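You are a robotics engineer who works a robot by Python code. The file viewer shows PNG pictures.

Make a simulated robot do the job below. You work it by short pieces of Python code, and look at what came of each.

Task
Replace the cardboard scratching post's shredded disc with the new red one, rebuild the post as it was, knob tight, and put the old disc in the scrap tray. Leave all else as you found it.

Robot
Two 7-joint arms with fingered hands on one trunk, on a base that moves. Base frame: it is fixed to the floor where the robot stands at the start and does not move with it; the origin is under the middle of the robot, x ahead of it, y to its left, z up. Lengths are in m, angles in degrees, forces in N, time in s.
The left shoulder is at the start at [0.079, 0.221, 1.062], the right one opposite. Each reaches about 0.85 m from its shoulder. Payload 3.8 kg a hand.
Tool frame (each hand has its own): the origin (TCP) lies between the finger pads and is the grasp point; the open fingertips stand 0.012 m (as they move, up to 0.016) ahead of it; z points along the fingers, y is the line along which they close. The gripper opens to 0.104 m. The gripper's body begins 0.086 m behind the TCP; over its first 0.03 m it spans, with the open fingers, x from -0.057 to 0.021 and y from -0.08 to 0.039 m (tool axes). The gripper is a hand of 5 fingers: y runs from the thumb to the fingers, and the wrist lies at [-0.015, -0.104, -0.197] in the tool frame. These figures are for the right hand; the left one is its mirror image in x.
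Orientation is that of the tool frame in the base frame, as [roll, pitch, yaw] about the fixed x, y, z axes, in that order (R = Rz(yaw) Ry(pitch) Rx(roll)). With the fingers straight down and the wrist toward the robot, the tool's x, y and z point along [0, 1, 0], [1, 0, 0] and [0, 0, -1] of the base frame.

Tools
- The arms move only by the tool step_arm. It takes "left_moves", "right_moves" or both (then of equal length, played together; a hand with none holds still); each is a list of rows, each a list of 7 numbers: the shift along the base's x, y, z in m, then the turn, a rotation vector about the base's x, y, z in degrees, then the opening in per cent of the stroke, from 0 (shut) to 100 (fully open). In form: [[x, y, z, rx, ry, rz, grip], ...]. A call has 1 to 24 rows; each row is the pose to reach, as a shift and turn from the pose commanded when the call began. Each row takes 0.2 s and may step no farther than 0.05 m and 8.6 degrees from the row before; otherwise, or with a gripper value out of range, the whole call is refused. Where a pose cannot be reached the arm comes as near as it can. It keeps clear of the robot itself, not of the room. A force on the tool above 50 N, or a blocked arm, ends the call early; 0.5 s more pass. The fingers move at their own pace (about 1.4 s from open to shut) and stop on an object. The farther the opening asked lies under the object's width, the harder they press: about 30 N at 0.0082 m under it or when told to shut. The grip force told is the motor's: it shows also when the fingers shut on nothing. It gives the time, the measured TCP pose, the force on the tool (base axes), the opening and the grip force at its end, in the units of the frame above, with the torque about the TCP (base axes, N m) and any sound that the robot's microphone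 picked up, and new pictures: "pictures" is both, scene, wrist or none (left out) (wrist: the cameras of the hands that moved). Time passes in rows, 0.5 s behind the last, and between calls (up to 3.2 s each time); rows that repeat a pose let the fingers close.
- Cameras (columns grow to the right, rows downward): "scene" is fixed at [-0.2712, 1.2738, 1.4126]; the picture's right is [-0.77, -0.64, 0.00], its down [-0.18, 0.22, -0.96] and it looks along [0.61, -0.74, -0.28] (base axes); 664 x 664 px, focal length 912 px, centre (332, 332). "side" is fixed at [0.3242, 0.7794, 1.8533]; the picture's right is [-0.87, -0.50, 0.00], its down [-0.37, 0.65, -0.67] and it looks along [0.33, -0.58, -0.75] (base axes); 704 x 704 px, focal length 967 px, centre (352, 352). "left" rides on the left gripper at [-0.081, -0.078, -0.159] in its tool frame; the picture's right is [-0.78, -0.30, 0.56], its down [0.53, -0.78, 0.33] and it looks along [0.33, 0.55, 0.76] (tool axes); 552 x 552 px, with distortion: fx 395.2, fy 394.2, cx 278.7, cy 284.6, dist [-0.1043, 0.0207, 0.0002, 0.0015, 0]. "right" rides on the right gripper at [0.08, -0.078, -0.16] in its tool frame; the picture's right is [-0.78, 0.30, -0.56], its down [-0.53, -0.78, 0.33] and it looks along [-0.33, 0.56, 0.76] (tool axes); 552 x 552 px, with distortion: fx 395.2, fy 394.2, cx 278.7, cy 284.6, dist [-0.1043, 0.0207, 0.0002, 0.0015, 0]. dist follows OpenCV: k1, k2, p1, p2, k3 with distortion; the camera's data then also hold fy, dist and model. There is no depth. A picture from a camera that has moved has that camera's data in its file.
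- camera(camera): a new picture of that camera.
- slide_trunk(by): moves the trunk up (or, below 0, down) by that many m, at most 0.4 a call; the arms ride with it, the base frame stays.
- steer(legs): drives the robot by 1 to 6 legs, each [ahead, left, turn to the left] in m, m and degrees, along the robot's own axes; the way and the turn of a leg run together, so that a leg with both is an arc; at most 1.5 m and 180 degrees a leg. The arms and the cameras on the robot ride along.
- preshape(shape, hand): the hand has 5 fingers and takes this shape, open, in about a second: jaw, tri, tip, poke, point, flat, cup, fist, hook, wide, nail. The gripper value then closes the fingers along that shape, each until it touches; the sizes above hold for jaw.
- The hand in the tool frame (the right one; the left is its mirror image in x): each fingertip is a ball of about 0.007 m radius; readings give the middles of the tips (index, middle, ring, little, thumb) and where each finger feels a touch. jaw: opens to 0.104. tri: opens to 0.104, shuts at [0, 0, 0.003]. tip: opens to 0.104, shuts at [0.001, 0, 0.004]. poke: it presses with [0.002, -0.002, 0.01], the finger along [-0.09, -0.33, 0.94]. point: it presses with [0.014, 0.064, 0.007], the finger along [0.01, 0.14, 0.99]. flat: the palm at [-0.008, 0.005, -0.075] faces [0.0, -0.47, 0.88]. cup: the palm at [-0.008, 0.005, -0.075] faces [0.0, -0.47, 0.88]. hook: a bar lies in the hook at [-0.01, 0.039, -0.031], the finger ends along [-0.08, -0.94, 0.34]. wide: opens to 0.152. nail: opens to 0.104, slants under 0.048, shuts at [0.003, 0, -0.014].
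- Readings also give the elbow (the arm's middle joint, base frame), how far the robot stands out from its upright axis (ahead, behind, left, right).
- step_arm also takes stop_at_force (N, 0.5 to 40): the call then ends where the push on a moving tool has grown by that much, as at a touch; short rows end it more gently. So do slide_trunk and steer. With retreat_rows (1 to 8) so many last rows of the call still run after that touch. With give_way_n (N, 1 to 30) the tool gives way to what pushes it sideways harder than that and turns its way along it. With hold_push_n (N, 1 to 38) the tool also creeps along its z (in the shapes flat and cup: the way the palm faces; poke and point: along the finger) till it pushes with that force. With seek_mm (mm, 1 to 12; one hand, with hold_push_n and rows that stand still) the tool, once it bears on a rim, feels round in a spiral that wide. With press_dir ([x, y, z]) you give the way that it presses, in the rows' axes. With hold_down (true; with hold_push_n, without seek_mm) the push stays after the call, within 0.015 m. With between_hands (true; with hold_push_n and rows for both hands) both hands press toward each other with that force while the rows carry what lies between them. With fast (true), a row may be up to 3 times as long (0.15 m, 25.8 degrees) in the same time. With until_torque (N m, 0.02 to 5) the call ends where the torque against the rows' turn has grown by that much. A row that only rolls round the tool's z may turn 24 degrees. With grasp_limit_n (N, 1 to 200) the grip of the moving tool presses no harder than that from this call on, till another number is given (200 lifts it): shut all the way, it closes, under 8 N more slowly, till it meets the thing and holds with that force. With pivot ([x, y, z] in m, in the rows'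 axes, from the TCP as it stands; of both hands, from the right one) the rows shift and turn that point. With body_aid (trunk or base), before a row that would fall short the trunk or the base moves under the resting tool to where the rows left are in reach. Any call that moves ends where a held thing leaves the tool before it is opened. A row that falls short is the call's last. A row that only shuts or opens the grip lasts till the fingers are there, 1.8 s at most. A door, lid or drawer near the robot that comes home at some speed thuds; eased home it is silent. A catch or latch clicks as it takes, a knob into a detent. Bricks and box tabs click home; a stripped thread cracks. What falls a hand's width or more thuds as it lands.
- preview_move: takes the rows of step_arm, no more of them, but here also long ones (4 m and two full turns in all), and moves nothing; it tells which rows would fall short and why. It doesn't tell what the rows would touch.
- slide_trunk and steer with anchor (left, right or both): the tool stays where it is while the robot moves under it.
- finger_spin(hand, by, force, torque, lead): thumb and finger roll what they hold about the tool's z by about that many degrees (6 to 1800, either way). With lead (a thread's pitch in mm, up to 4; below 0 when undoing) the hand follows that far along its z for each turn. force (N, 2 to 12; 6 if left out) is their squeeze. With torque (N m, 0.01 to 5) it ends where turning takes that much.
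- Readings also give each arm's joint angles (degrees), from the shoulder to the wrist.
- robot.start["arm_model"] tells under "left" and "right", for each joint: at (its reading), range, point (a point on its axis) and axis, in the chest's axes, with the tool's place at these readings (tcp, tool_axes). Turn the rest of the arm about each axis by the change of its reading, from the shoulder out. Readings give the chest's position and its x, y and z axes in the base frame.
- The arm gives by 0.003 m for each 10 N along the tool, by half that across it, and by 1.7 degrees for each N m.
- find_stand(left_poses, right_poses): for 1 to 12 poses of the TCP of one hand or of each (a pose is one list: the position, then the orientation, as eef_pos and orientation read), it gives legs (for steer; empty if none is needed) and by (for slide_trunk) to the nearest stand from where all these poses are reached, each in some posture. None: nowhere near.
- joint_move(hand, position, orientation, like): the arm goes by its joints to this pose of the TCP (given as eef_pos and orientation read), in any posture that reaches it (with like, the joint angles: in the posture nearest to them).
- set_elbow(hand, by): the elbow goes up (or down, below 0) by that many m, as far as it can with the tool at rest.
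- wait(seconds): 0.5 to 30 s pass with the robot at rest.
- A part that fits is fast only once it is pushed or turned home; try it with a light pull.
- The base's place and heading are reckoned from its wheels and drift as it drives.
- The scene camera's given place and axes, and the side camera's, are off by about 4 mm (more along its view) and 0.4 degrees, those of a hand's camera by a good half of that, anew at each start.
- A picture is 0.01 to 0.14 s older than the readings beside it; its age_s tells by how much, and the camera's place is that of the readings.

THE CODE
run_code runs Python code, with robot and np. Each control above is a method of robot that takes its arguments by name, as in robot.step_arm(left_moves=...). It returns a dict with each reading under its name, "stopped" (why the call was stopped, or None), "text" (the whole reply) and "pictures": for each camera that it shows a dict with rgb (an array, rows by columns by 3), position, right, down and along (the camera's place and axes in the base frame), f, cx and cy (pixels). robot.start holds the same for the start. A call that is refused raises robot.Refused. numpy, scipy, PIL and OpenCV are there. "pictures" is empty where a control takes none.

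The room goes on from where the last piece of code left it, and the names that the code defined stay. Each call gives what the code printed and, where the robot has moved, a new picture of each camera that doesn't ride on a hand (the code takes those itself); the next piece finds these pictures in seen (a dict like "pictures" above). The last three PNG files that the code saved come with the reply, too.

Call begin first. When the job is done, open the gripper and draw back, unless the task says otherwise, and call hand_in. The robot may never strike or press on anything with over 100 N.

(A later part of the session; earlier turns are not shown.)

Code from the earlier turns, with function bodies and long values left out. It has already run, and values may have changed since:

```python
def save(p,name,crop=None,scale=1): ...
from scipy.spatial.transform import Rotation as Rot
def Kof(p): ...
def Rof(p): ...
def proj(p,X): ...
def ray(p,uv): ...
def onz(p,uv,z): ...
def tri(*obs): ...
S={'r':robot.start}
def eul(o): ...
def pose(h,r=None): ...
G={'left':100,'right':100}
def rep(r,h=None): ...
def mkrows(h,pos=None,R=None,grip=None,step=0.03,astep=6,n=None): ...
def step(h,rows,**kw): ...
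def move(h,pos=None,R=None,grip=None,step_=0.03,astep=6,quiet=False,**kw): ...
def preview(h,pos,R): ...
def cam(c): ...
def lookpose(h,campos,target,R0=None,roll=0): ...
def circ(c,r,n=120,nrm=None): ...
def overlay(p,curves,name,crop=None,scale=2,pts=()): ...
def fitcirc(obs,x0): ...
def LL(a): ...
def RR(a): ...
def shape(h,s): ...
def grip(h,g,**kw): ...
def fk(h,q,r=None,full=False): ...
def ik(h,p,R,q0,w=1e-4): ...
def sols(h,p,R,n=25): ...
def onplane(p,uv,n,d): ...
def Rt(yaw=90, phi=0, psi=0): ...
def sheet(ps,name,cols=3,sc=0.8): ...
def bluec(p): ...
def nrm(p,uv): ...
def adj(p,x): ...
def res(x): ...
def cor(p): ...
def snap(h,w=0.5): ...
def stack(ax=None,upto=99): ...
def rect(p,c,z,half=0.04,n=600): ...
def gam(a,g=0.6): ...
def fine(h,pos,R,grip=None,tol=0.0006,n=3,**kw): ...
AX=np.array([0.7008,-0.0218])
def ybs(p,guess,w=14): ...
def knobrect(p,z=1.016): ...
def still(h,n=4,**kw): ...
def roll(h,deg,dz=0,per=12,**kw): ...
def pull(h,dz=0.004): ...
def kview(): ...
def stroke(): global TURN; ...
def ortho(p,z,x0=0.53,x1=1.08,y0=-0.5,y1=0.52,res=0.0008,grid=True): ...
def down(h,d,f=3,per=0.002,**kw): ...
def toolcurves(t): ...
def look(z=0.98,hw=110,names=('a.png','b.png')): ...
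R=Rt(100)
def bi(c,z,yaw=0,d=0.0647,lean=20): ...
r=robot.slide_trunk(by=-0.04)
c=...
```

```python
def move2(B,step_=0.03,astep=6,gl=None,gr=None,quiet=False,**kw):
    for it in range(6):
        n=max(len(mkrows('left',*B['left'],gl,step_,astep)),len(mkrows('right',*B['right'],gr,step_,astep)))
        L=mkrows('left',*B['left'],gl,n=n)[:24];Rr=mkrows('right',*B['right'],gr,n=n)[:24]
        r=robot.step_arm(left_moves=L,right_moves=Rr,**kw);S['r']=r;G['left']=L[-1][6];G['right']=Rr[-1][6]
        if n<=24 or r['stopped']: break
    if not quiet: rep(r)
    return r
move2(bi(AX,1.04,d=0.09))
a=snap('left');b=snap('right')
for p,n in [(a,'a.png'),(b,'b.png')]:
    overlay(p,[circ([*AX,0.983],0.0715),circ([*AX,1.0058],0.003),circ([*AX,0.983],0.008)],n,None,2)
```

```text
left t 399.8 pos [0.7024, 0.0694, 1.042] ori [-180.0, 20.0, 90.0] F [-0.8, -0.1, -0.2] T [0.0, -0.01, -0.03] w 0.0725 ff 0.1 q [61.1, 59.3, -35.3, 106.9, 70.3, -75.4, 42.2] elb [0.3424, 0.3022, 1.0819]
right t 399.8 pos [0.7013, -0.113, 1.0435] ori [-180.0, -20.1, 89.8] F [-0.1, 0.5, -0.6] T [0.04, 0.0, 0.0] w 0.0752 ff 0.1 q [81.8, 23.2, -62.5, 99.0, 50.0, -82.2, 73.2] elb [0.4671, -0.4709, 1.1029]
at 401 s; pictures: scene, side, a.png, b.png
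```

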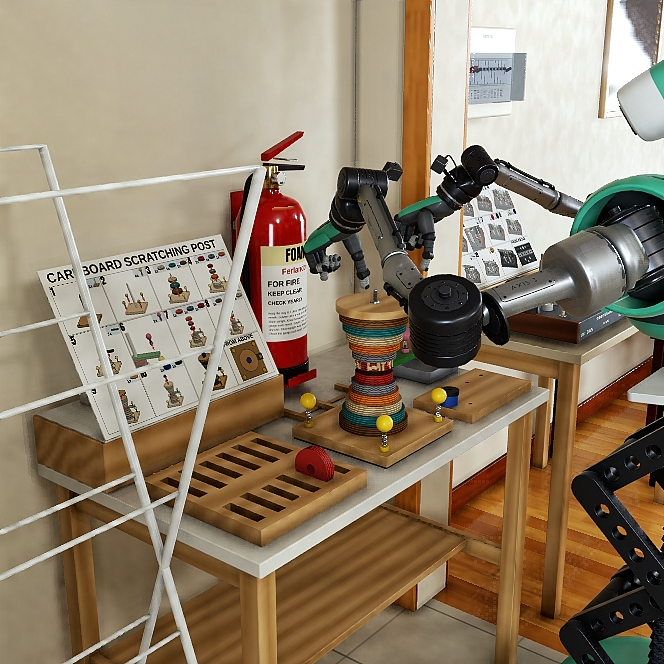

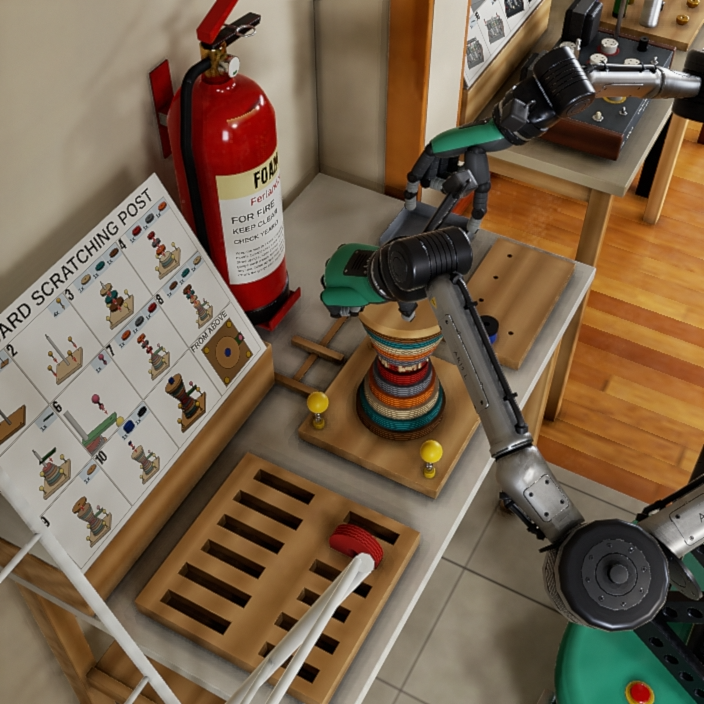

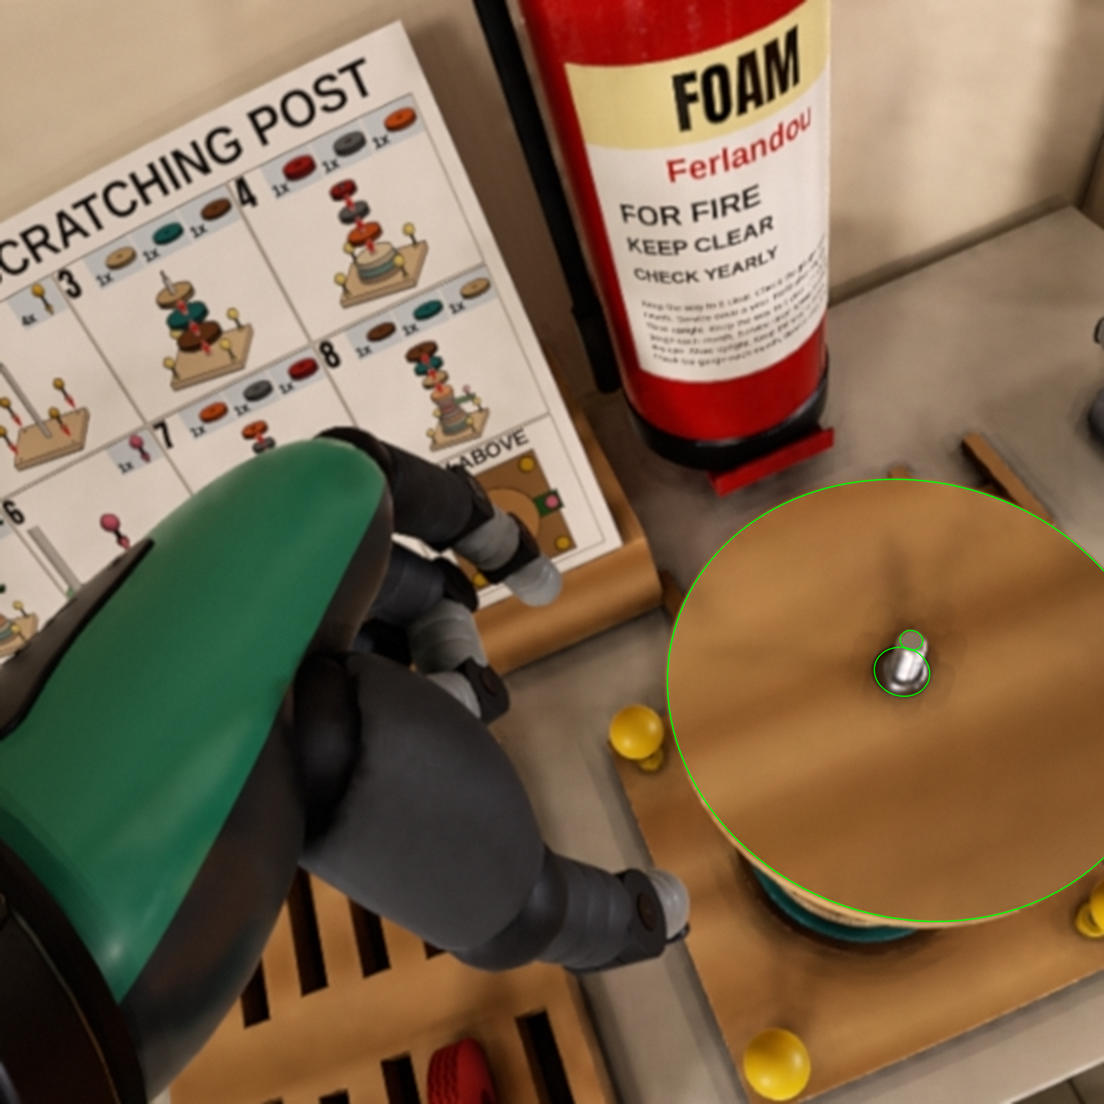

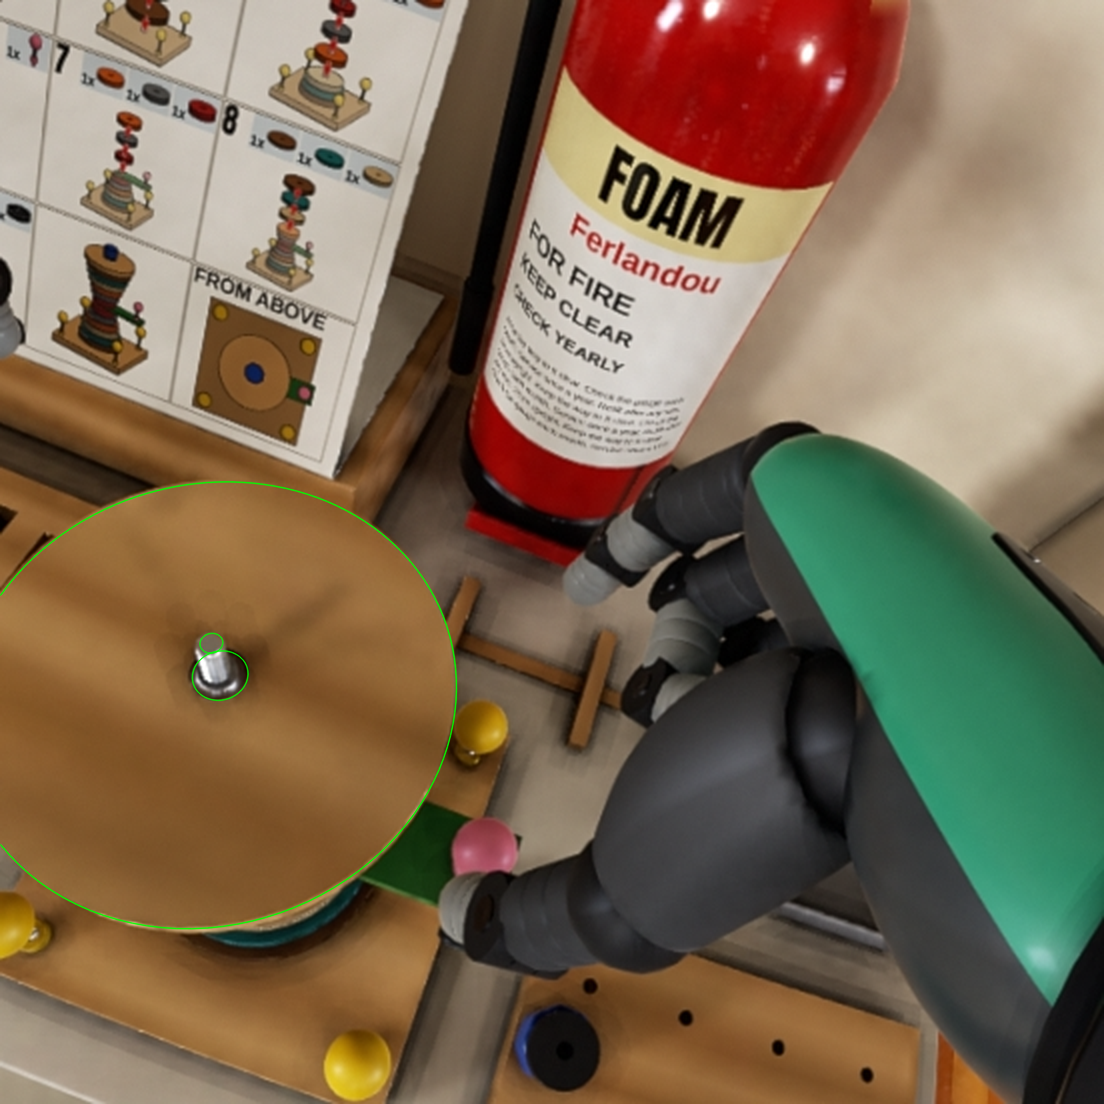

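```python
move2(bi(AX,0.995,d=0.075),step_=0.015,quiet=True)
move2(bi(AX,0.9765,d=0.072),step_=0.005,stop_at_force=4)
move2(bi(AX,0.9765,d=0.068),step_=0.002,stop_at_force=4)
def rows2(d,N,hold=0,**kw):
    d=np.array(d,float)
    mk=lambda h:[list(map(float,np.r_[d*min(1,(i+1)/N),0,0,0,G[h]])) for i in range(N+hold)]
    r=robot.step_arm(left_moves=mk('left'),right_moves=mk('right'),**kw);S['r']=r;return r
r=rows2([0,0,0],12,hold_push_n=7,between_hands=True);print(r['text'])
a=snap('left');b=snap('right');sheet([a,b],'a.png',2,1.4)
```

```text
left t 403.7 pos [0.7023, 0.052, 0.9794] ori [-179.9, 20.0, 90.0] F [0.4, -0.9, -0.5] T [0.03, -0.01, 0.02] w 0.0725 ff 0.2 q [53.7, 58.9, -38.0, 108.9, 64.4, -68.0, 44.5] elb [0.3349, 0.3023, 1.064]
right t 403.7 pos [0.7024, -0.0962, 0.98] ori [180.0, -19.9, 89.8] F [0.2, -0.1, -0.3] T [-0.02, -0.04, 0.0] w 0.0752 ff 0.0 q [77.1, 22.0, -67.6, 98.2, 43.8, -76.9, 76.0] elb [0.4652, -0.4647, 1.0786]
left t 404.6 pos [0.6997, 0.0466, 0.9807] ori [-180.0, 20.0, 90.0] F [-0.7, -0.2, 0.0] T [-0.01, 0.02, -0.03] w 0.0725 ff 0.1 q [54.0, 58.5, -38.1, 109.4, 63.9, -68.5, 45.3] elb [0.3349, 0.2997, 1.0651]
right t 404.6 pos [0.6996, -0.0903, 0.98] ori [-179.7, -20.1, 89.7] F [-0.5, 0.1, 0.1] T [0.0, 0.01, -0.02] w 0.0752 ff 0.0 q [77.1, 21.4, -67.5, 97.9, 43.9, -77.0, 76.3] elb [0.4635, -0.4613, 1.0757]
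t: 407.6
left_eef_pos: [0.7005, 0.0429, 0.9804]
left_orientation: [179.8, 19.8, 90.3]
left_wrist_force: [0.3, 7.3, 1.5]
left_mean force: [0.98, 6.79, 0.43]
left_torque: [0.04, -0.02, -0.06]
left_grip_width: 0.0677
left_finger_force: 1.1
left_shape: tip
left_fingertips: [[0.0009, 0.0409, 0.0042], [0.0093, -0.0038, -0.0529], [0.0251, -0.0065, -0.0606], [0.0359, -0.0077, -0.0655], [0.0054, -0.0389, 0.003]]
left_touch: [[-0.0029, 0.0374, 0.0063], -, -, -, [-0.0003, -0.0363, 0.0042]]
left_joint angles: [54.3, 57.7, -38.5, 109.8, 62.5, -69.0, 46.4]
left_elbow: [0.338, 0.2967, 1.064]
right_eef_pos: [0.7006, -0.0856, 0.9789]
right_orientation: [179.9, -20.0, 90.0]
right_wrist_force: [1.5, -6.1, -0.3]
right_mean force: [0.58, -5.13, 0.24]
right_torque: [-0.03, -0.07, 0.04]
right_grip_width: 0.0697
right_finger_force: 3.3
right_shape: tip
right_fingertips: [[-0.0024, 0.0409, 0.0043], [-0.0084, -0.0044, -0.0542], [-0.0254, -0.0063, -0.0616], [-0.0357, -0.0091, -0.0678], [-0.0035, -0.0422, 0.0034]]
right_touch: [[0.0016, 0.0381, 0.0051], -, -, -, [0.0003, -0.0379, 0.0051]]
right_joint angles: [77.1, 20.4, -67.7, 97.3, 43.0, -77.0, 76.5]
right_elbow: [0.4594, -0.4565, 1.0729]
left joints allow a turn about the tool's z of: [140.0, -160.0]
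right joints allow a turn about the tool's z of: [110.0, -140.0]
trunk travel left (down, up): [-0.24, 0.217]
robot x, y, heading: [0.1482, -0.1595, 0.1]
stands out: [0.61, 0.374, 0.538, 0.367]
chest position: [0.1548, -0.1592, 1.1673]
chest axes: [[0.9922, -0.0006, -0.1248], [0.0006, 1.0, -0.0002], [0.1248, 0.0001, 0.9922]]
at 409 s; pictures: scene, side, a.png
```

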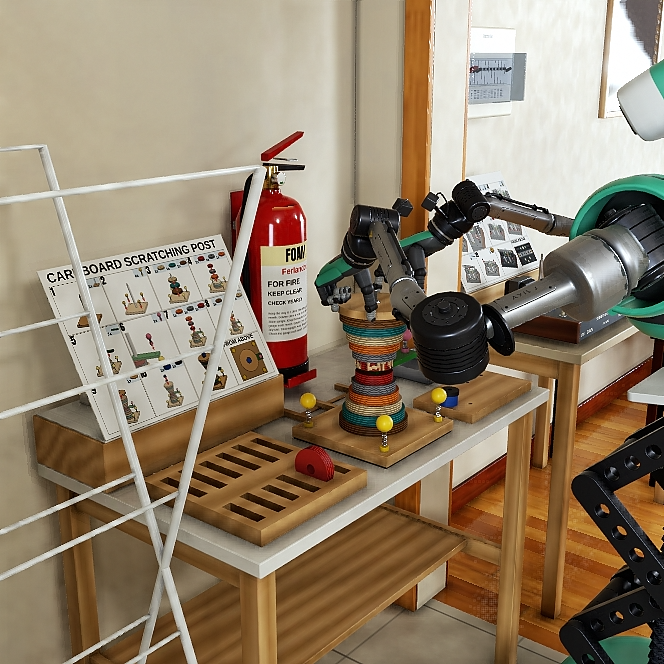

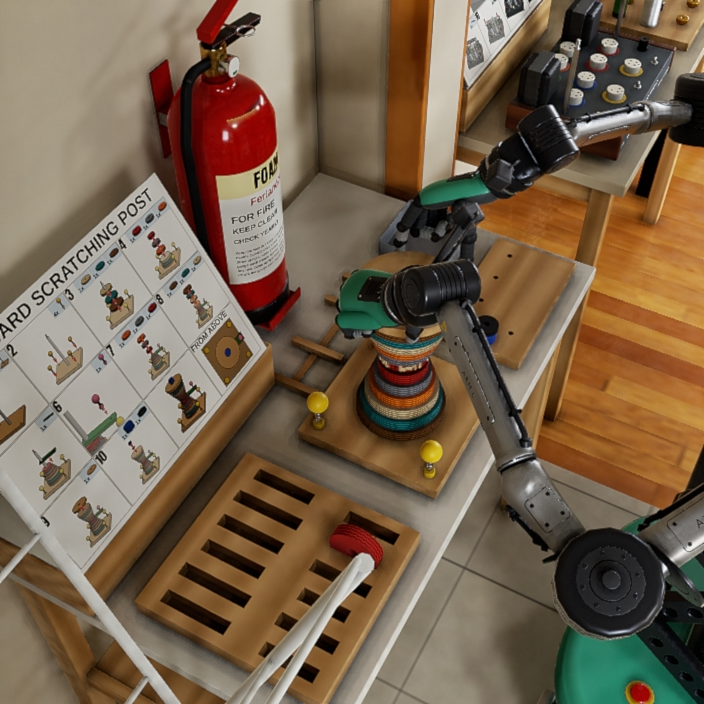

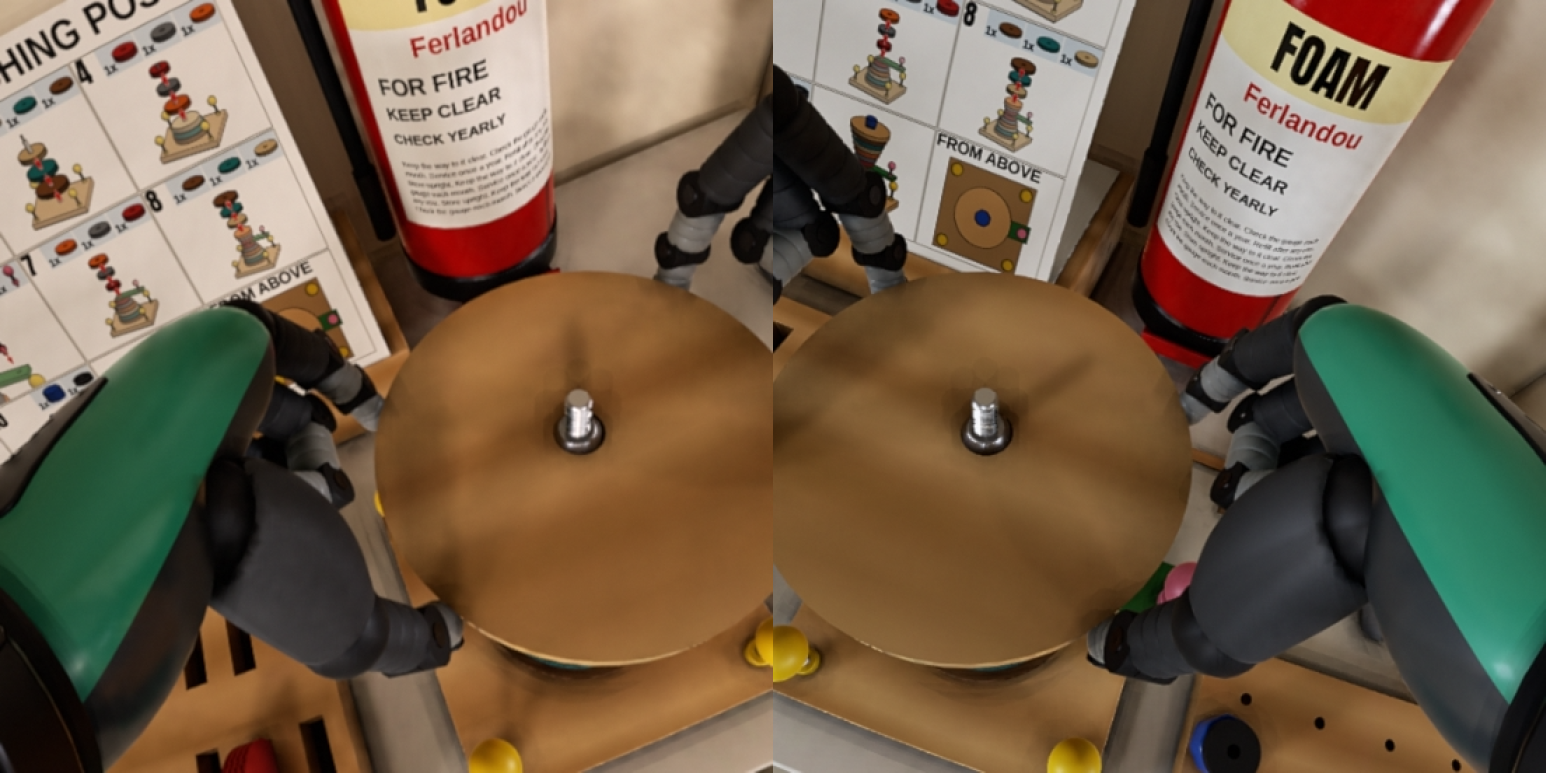

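```python
def rep2(r):
    for h in ['left','right']: print(h,r[h+'_eef_pos'],r[h+'_orientation'],r.get(h+'_mean force',r[h+'_wrist_force']),r[h+'_grip_width'],r[h+'_finger_force'],r.get(h+'_touch'))
    print(r['stopped'])
PL_OFF={h:pose(h) for h in ['left','right']};PLV=(a,b)
r=rows2([0,0,0],5,hold_push_n=9,between_hands=True);rep2(r)
r=rows2([0,0,0.008],8,hold=6,hold_push_n=9,between_hands=True);rep2(r)
r=robot.wait(seconds=3);S['r']=r;rep2(r)
a=snap('left');b=snap('right');sheet([a,b],'a.png',2,1.4)
save(cam('scene'),'b.png',(300,230,460,390),5)
```

```text
left [0.7001, 0.0403, 0.9807] [179.8, 19.7, 90.4] [-0.63, 7.34, 0.06] 0.0679 0.4 [[-0.0014, 0.0403, 0.0053], None, None, None, [-0.0014, -0.0382, 0.0043]]
right [0.7008, -0.0837, 0.9804] [-180.0, -19.9, 89.7] [0.55, -8.21, -0.04] 0.0655 1.1 [[0.0027, 0.0379, 0.0042], None, None, None, [0.0021, -0.0388, 0.0034]]
None
left [0.7007, 0.0415, 0.9879] [180.0, 19.6, 90.5] [-0.47, 9.1, -0.72] 0.0684 1.0 [[-0.0013, 0.0412, 0.0051], None, None, None, [-0.0001, -0.0405, 0.0035]]
right [0.7003, -0.0843, 0.9875] [179.9, -19.9, 89.6] [0.52, -8.8, -0.8] 0.0698 0.8 [[0.0006, 0.0383, 0.0045], None, None, None, [0.0016, -0.0394, 0.0053]]
None
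left [0.7007, 0.0415, 0.9879] [180.0, 19.6, 90.5] [-0.51, 8.73, -0.57] 0.0684 0.5 [[-0.0015, 0.0406, 0.0047], None, None, None, [-0.0002, -0.0399, 0.004]]
right [0.7002, -0.0843, 0.9875] [179.9, -19.9, 89.6] [0.45, -8.81, -0.94] 0.0698 0.7 [[0.001, 0.0386, 0.0048], None, None, None, [0.0007, -0.0393, 0.0056]]
None
at 417 s; pictures: scene, side, a.png, b.png
```

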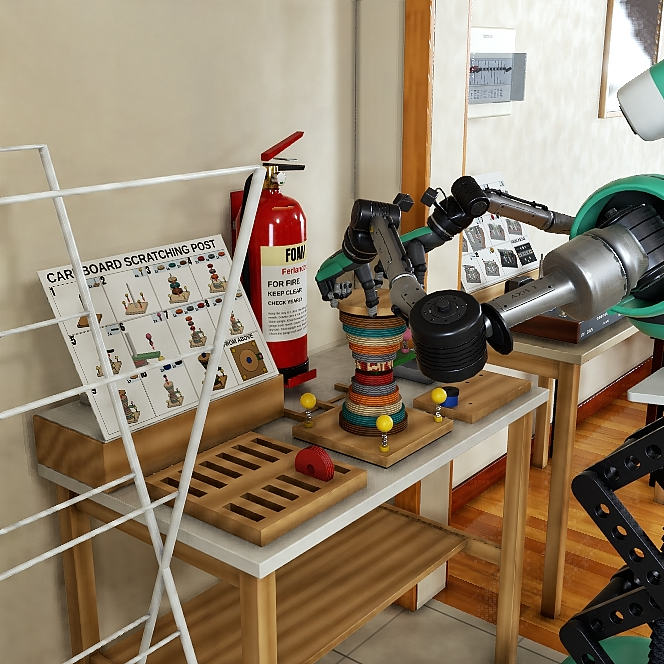

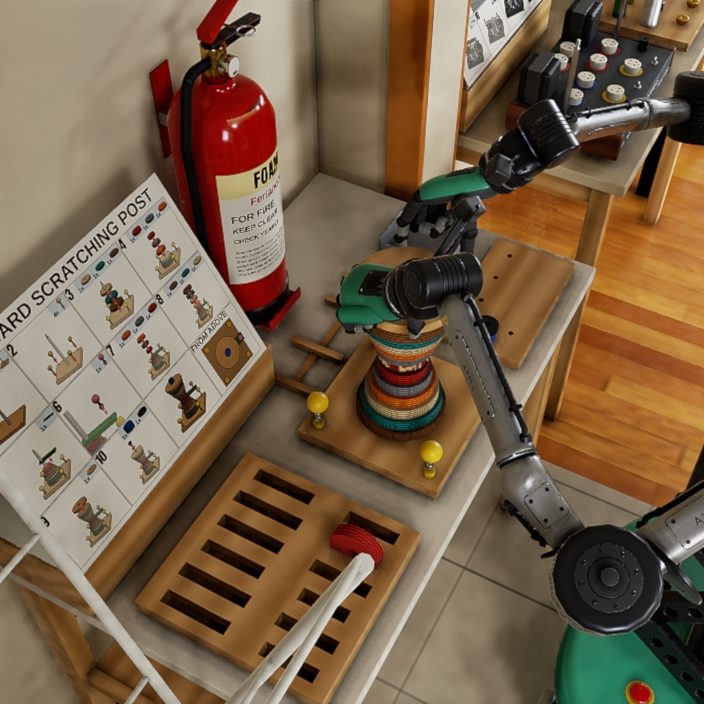

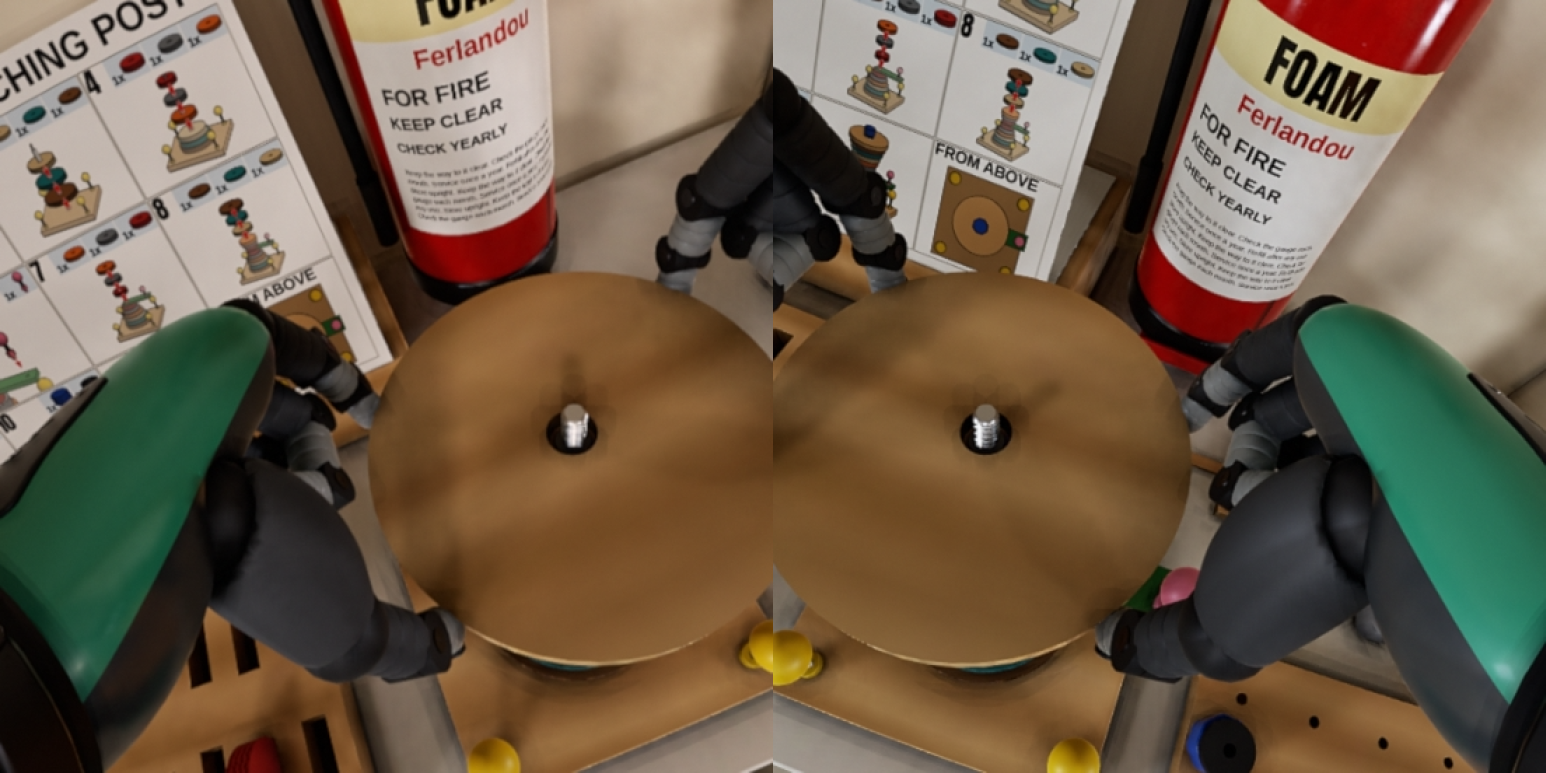

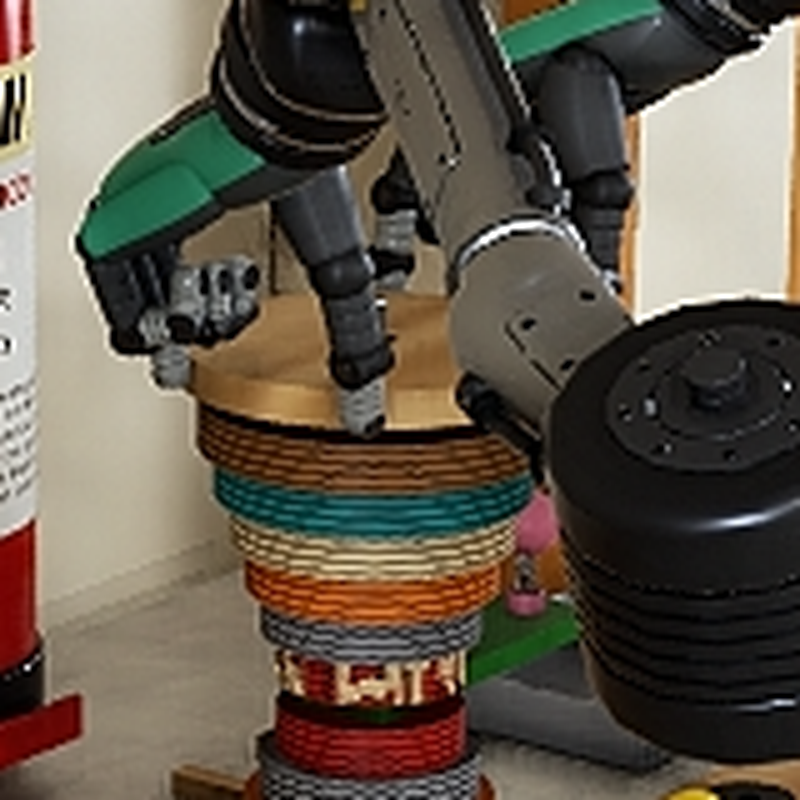

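```python
BH=dict(hold_push_n=9,between_hands=True)
r=rows2([0,0,0.05],16,hold=2,**BH);rep2(r)
def held2(r): return all(r.get(h+'_touch') and r[h+'_touch'][0] and r[h+'_touch'][4] for h in ['left','right'])
assert held2(r)
r=rows2([-0.012,-0.06,0],10,hold=2,**BH);rep2(r)
assert held2(r)
r=rows2([-0.017,-0.14,0],18,hold=2,**BH);rep2(r)
assert held2(r)
r=rows2([-0.017,-0.138,0],18,hold=2,**BH);rep2(r)
a=snap('left');b=snap('right');sheet([a,b],'a.png',2,1.4);rep(r)
```

```text
left [0.7013, 0.0391, 1.0395] [179.9, 19.6, 90.5] [-0.77, 8.65, -1.12] 0.0683 0.4 [[-0.0017, 0.0401, 0.0054], None, None, None, [0.0003, -0.0403, 0.0038]]
right [0.7012, -0.0839, 1.0381] [-180.0, -19.9, 89.6] [0.89, -8.55, -0.78] 0.0702 0.9 [[0.0007, 0.0402, 0.0055], None, None, None, [0.0015, -0.0404, 0.0045]]
None
left [0.6887, -0.02, 1.0381] [179.9, 19.6, 90.5] [-0.76, 8.71, -0.95] 0.0683 0.1 [[-0.0001, 0.0409, 0.004], None, None, None, [-0.0005, -0.0398, 0.0043]]
right [0.6898, -0.1433, 1.038] [180.0, -20.0, 89.6] [0.13, -9.24, -0.95] 0.07 0.4 [[0.0013, 0.0397, 0.0055], None, None, None, [0.0012, -0.0396, 0.0038]]
None
left [0.6728, -0.16, 1.0384] [179.8, 19.9, 90.2] [-0.92, 5.81, -0.65] 0.0683 0.7 [[-0.0013, 0.0408, 0.0044], None, None, None, [-0.0008, -0.0409, 0.0035]]
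right [0.6719, -0.2851, 1.0379] [180.0, -20.0, 89.7] [0.73, -5.96, -0.74] 0.0701 0.8 [[0.0011, 0.0405, 0.0043], None, None, None, [0.002, -0.0405, 0.0051]]
None
left [0.6559, -0.2974, 1.0384] [179.8, 19.9, 90.2] [-0.49, 4.9, -0.75] 0.0682 0.0 [[-0.0033, 0.0408, 0.0048], None, None, None, [-0.0011, -0.0415, 0.0041]]
right [0.6536, -0.4228, 1.0381] [179.9, -20.0, 89.8] [0.62, -5.28, -0.78] 0.0701 0.2 [[0.0016, 0.0404, 0.0052], None, None, None, [0.0034, -0.0395, 0.0045]]
None
left t 432.6 pos [0.6559, -0.2974, 1.0384] ori [179.8, 19.9, 90.2] F [-0.3, 7.3, -0.1] T [-0.01, 0.0, 0.01] w 0.0682 ff 0.0 q [75.9, 6.0, -59.6, 97.3, 36.3, -92.3, 77.8] elb [0.4719, 0.0692, 1.0698]
right t 432.6 pos [0.6536, -0.4228, 1.0381] ori [179.9, -20.0, 89.8] F [0.8, -6.3, -0.4] T [-0.05, 0.01, -0.06] w 0.0701 ff 0.2 q [58.7, 76.9, -38.1, 115.9, 80.9, -65.5, 42.5] elb [0.2744, -0.6607, 1.1256]
at 434 s; pictures: scene, side, a.png
```

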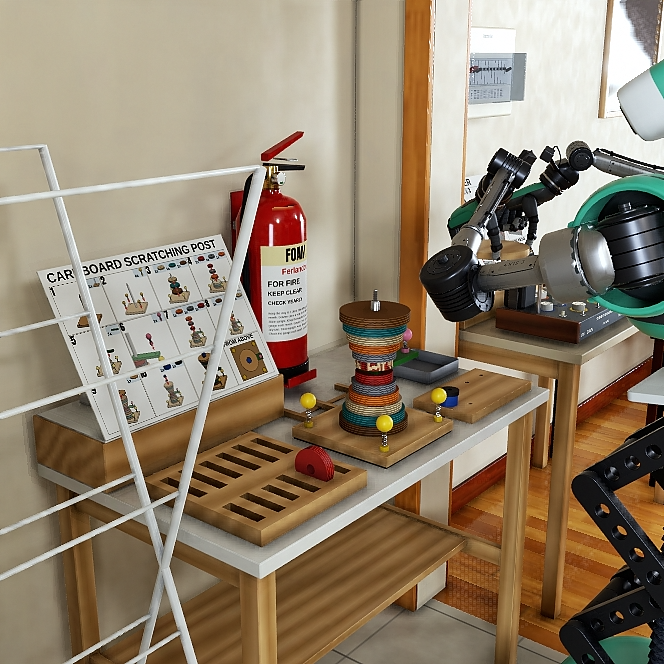

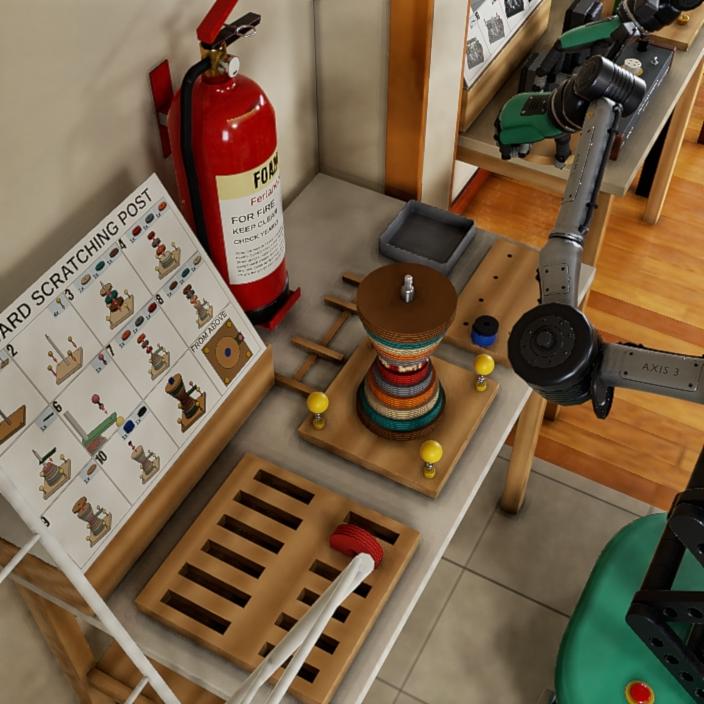

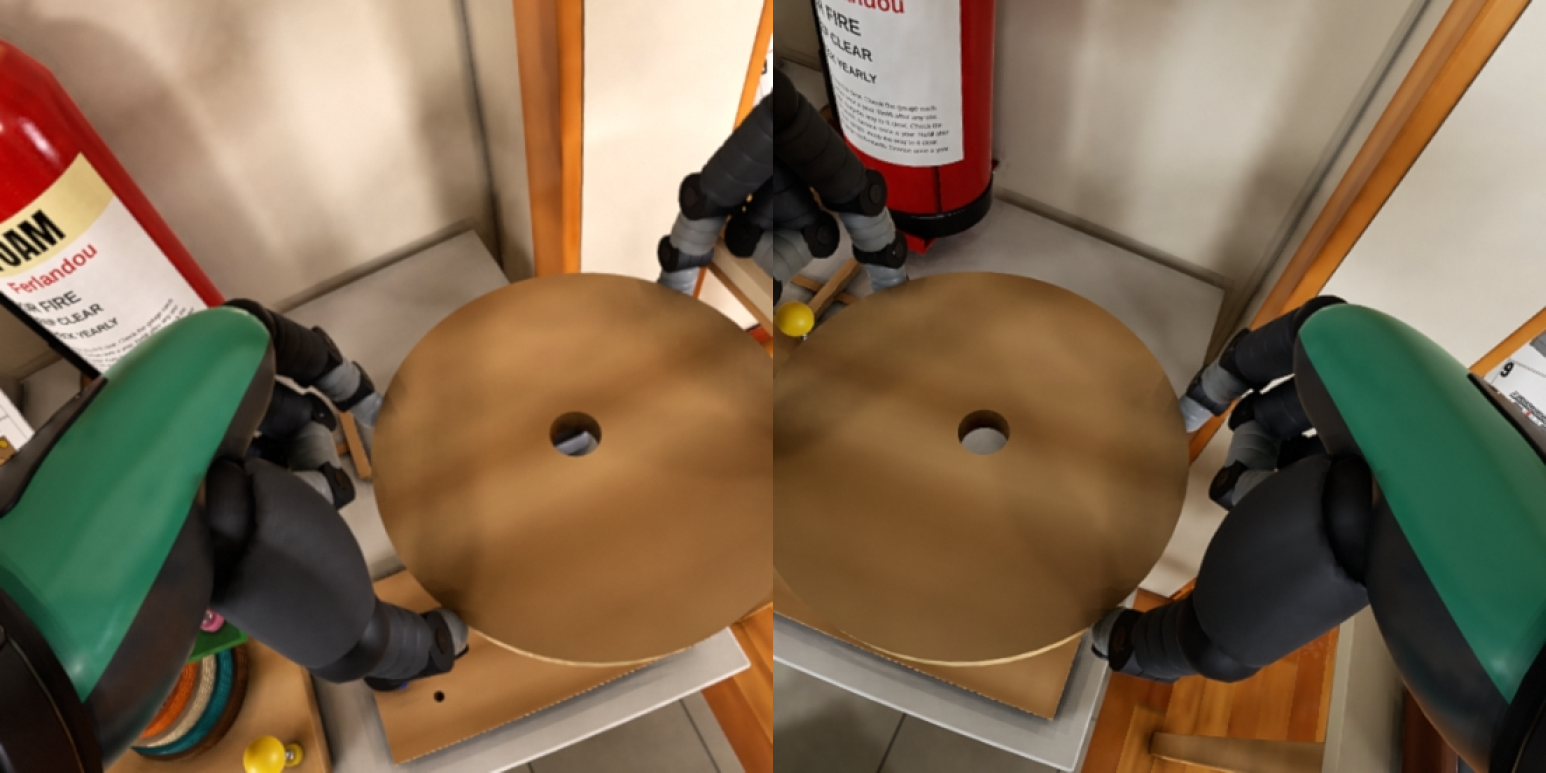

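```python
BH=dict(hold_push_n=10,between_hands=True)
r=rows2([0,0,0],6,**BH);rep2(r)
for i in range(2):
    r=rows2([0,0,-0.125],18,hold=4,**BH);rep2(r);assert held2(r)
r=rows2([0,0,0.762-pose('right')[0][2]],10,hold=4,**BH);rep2(r);rep(r)
a=snap('left');b=snap('right');sheet([a,b],'a.png',2,1.4)
```

```text
left [0.6556, -0.2984, 1.0379] [179.7, 19.6, 90.4] [-0.62, 7.93, -0.82] 0.0682 0.2 [[-0.0018, 0.041, 0.0045], None, None, None, [0.0006, -0.0404, 0.0036]]
right [0.655, -0.4218, 1.0393] [180.0, -20.0, 89.5] [0.7, -8.27, -0.91] 0.0704 1.2 [[0.001, 0.0401, 0.0049], None, None, None, [0.0015, -0.0402, 0.0056]]
None
left [0.6556, -0.2988, 0.9131] [179.7, 19.5, 90.4] [-1.22, 9.73, -1.01] 0.0684 1.1 [[-0.0008, 0.0413, 0.0043], None, None, None, [0.0013, -0.0408, 0.0045]]
right [0.6559, -0.4214, 0.9139] [179.9, -19.9, 89.6] [0.72, -10.06, -0.48] 0.0708 0.9 [[0.0014, 0.0416, 0.0056], None, None, None, [0.0012, -0.0393, 0.0042]]
None
left [0.6558, -0.3001, 0.787] [180.0, 19.6, 90.6] [-0.57, 9.95, -0.71] 0.069 0.4 [[-0.0016, 0.0421, 0.0037], None, None, None, [0.0015, -0.0414, 0.0041]]
right [0.6542, -0.4213, 0.7907] [-180.0, -19.9, 89.5] [0.6, -10.07, -0.82] 0.0709 0.1 [[0.0014, 0.0412, 0.0053], None, None, None, [0.0011, -0.0402, 0.0044]]
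None
left [0.6548, -0.3, 0.7603] [179.9, 19.6, 90.5] [-1.32, 10.15, -0.85] 0.0687 0.6 [[-0.0014, 0.0413, 0.0045], None, None, None, [0.0012, -0.0409, 0.0039]]
right [0.6549, -0.4218, 0.7594] [-179.9, -19.7, 89.6] [0.87, -9.94, -0.47] 0.0709 0.4 [[0.0009, 0.0412, 0.0047], None, None, None, [0.0013, -0.0402, 0.0044]]
None
left t 447.5 pos [0.6548, -0.3, 0.7603] ori [179.9, 19.6, 90.5] F [-0.6, 10.2, -1.8] T [0.03, 0.0, 0.03] w 0.0687 ff 0.6 q [51.6, 8.2, -73.8, 82.6, 13.0, -62.0, 82.5] elb [0.406, 0.0739, 0.9601]
right t 447.5 pos [0.6549, -0.4218, 0.7594] ori [-179.9, -19.7, 89.6] F [0.2, -10.1, -0.9] T [-0.02, 0.02, -0.18] w 0.0709 ff 0.4 q [33.3, 66.8, -51.7, 102.4, 54.3, -32.5, 44.4] elb [0.2719, -0.6389, 1.0448]
at 449 s; pictures: scene, side, a.png
```

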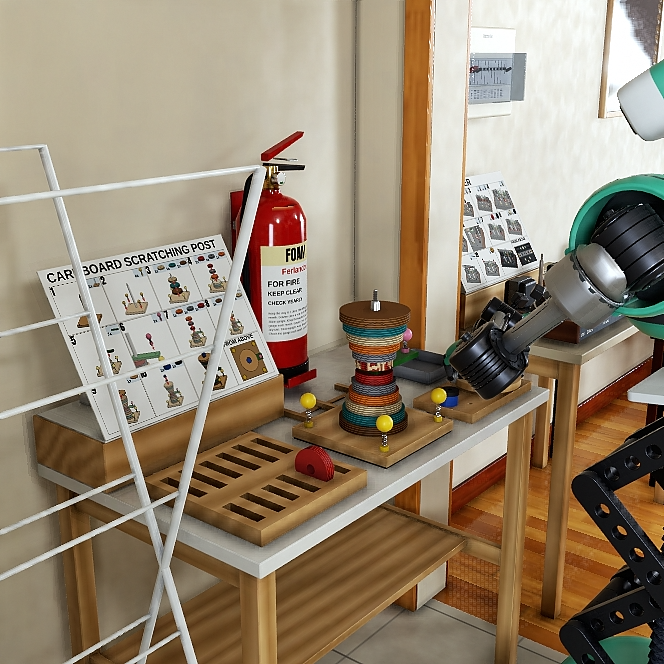

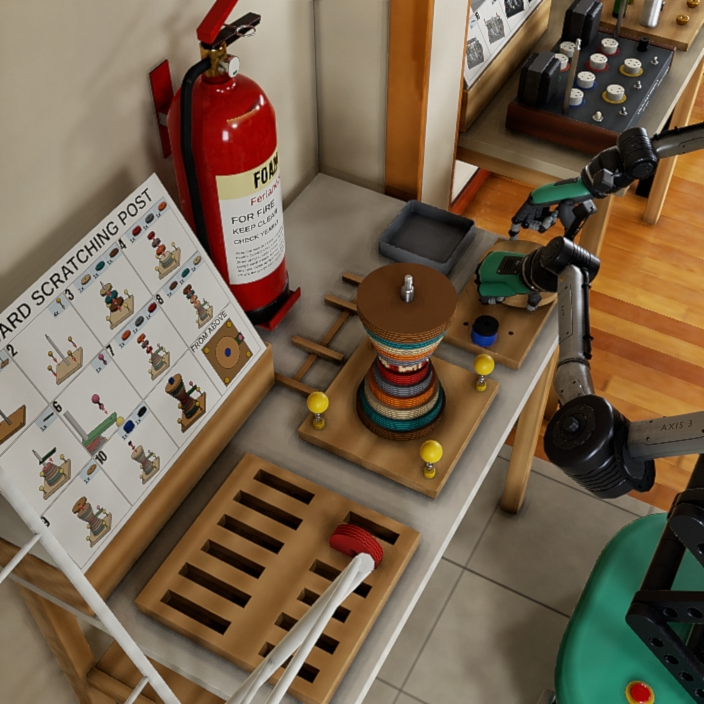

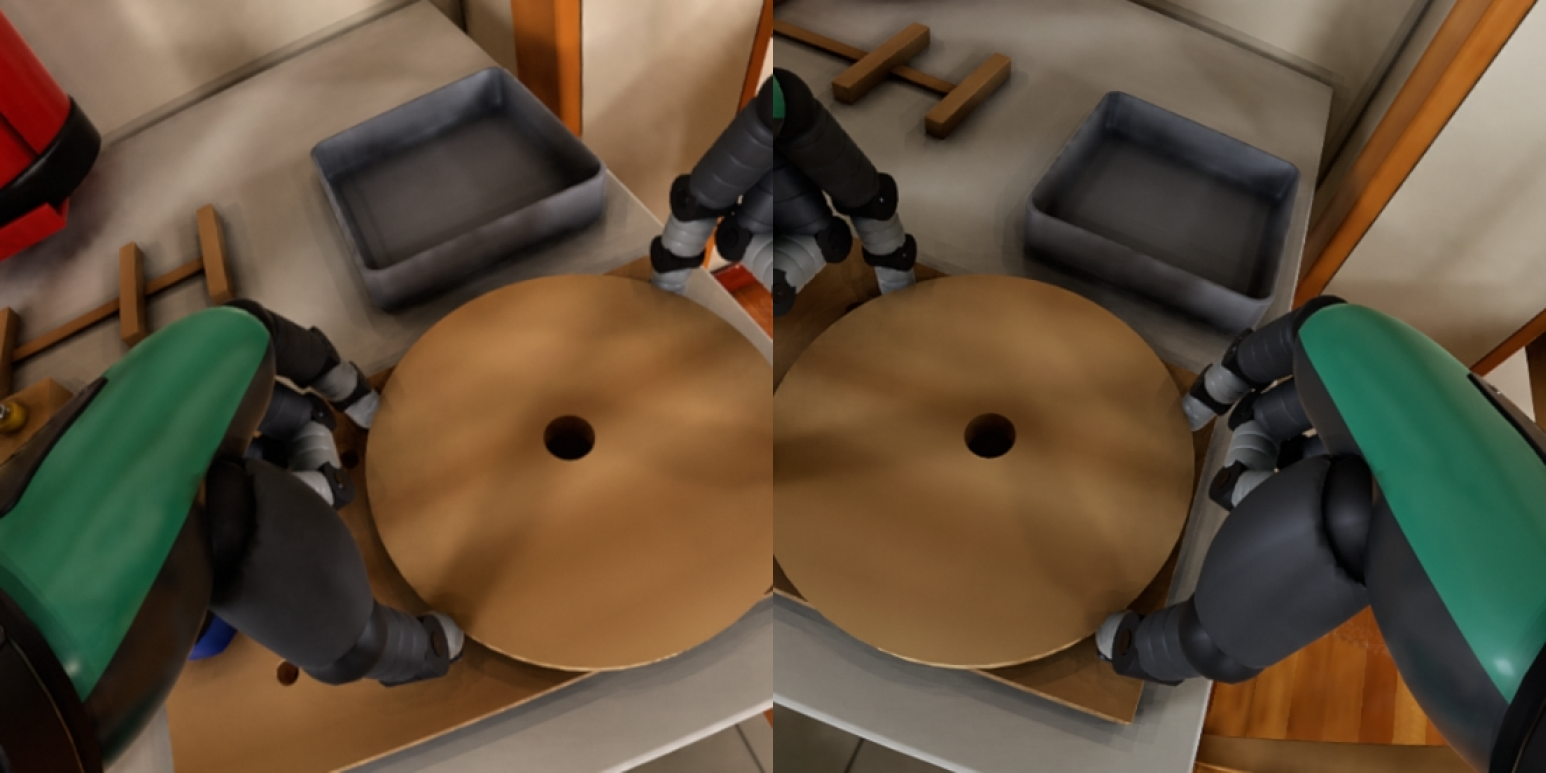

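```python
TRAYV=(a,b)
r=rows2([0,0,-0.012],12,stop_at_force=3);rep2(r)
PL_PUT={h:pose(h) for h in ['left','right']}
def part2(d,dz=0,N=5):
    r=robot.step_arm(left_moves=[[0,d*(i+1)/N,dz*(i+1)/N,0,0,0,G['left']] for i in range(N)],right_moves=[[0,-d*(i+1)/N,dz*(i+1)/N,0,0,0,G['right']] for i in range(N)]);S['r']=r;return r
r=part2(0.012,0.0005,6);rep2(r)
r=part2(0.004,0.05,5);rep2(r)
a=snap('left');b=snap('right');sheet([a,b],'a.png',2,1.4)
print('tray',[tri((TRAYV[0],np.array(u)/1.4),(TRAYV[1],(np.array(v)-[773,0])/1.4))[0] for u,v in [((313,150),(1112,92)),((497,68),(1298,165)),((605,172),(1265,300)),((368,272),(1028,203))]])
```

```text
left [0.6554, -0.2979, 0.752] [-180.0, 19.3, 90.5] [-1.0, 5.0, 1.5] 0.0687 1.1 [[-0.0024, 0.0409, 0.0049], None, None, None, [0.0022, -0.0428, 0.006]]
right [0.6544, -0.4237, 0.7544] [179.8, -19.5, 89.7] [1.6, -3.9, -0.7] 0.0713 0.4 [[0.0014, 0.0397, 0.0052], None, None, None, [0.002, -0.0405, 0.0058]]
stopped in row 8 (left hand): the force on the tool changed by as much as was asked; the commanded pose now lies on the row's line, as far along as the tool got
left [0.6545, -0.2892, 0.7545] [179.8, 19.6, 90.5] [0.0, 0.4, -0.2] 0.0723 0.1 None
right [0.6539, -0.4311, 0.7558] [179.9, -19.8, 89.8] [0.8, 0.3, 0.3] 0.0754 0.1 None
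None
left [0.6535, -0.2821, 0.8029] [179.8, 19.6, 90.4] [0.2, 0.1, -0.1] 0.0723 0.0 None
right [0.6548, -0.4373, 0.8051] [179.9, -19.8, 89.8] [0.1, -0.2, -1.0] 0.0754 0.0 None
None
tray [array([ 0.8966, -0.3158,  0.7489]), array([ 0.8939, -0.4373,  0.7538]), array([ 0.7733, -0.4395,  0.7536]), array([ 0.775 , -0.3183,  0.7507])]
at 455 s; pictures: scene, side, a.png
```

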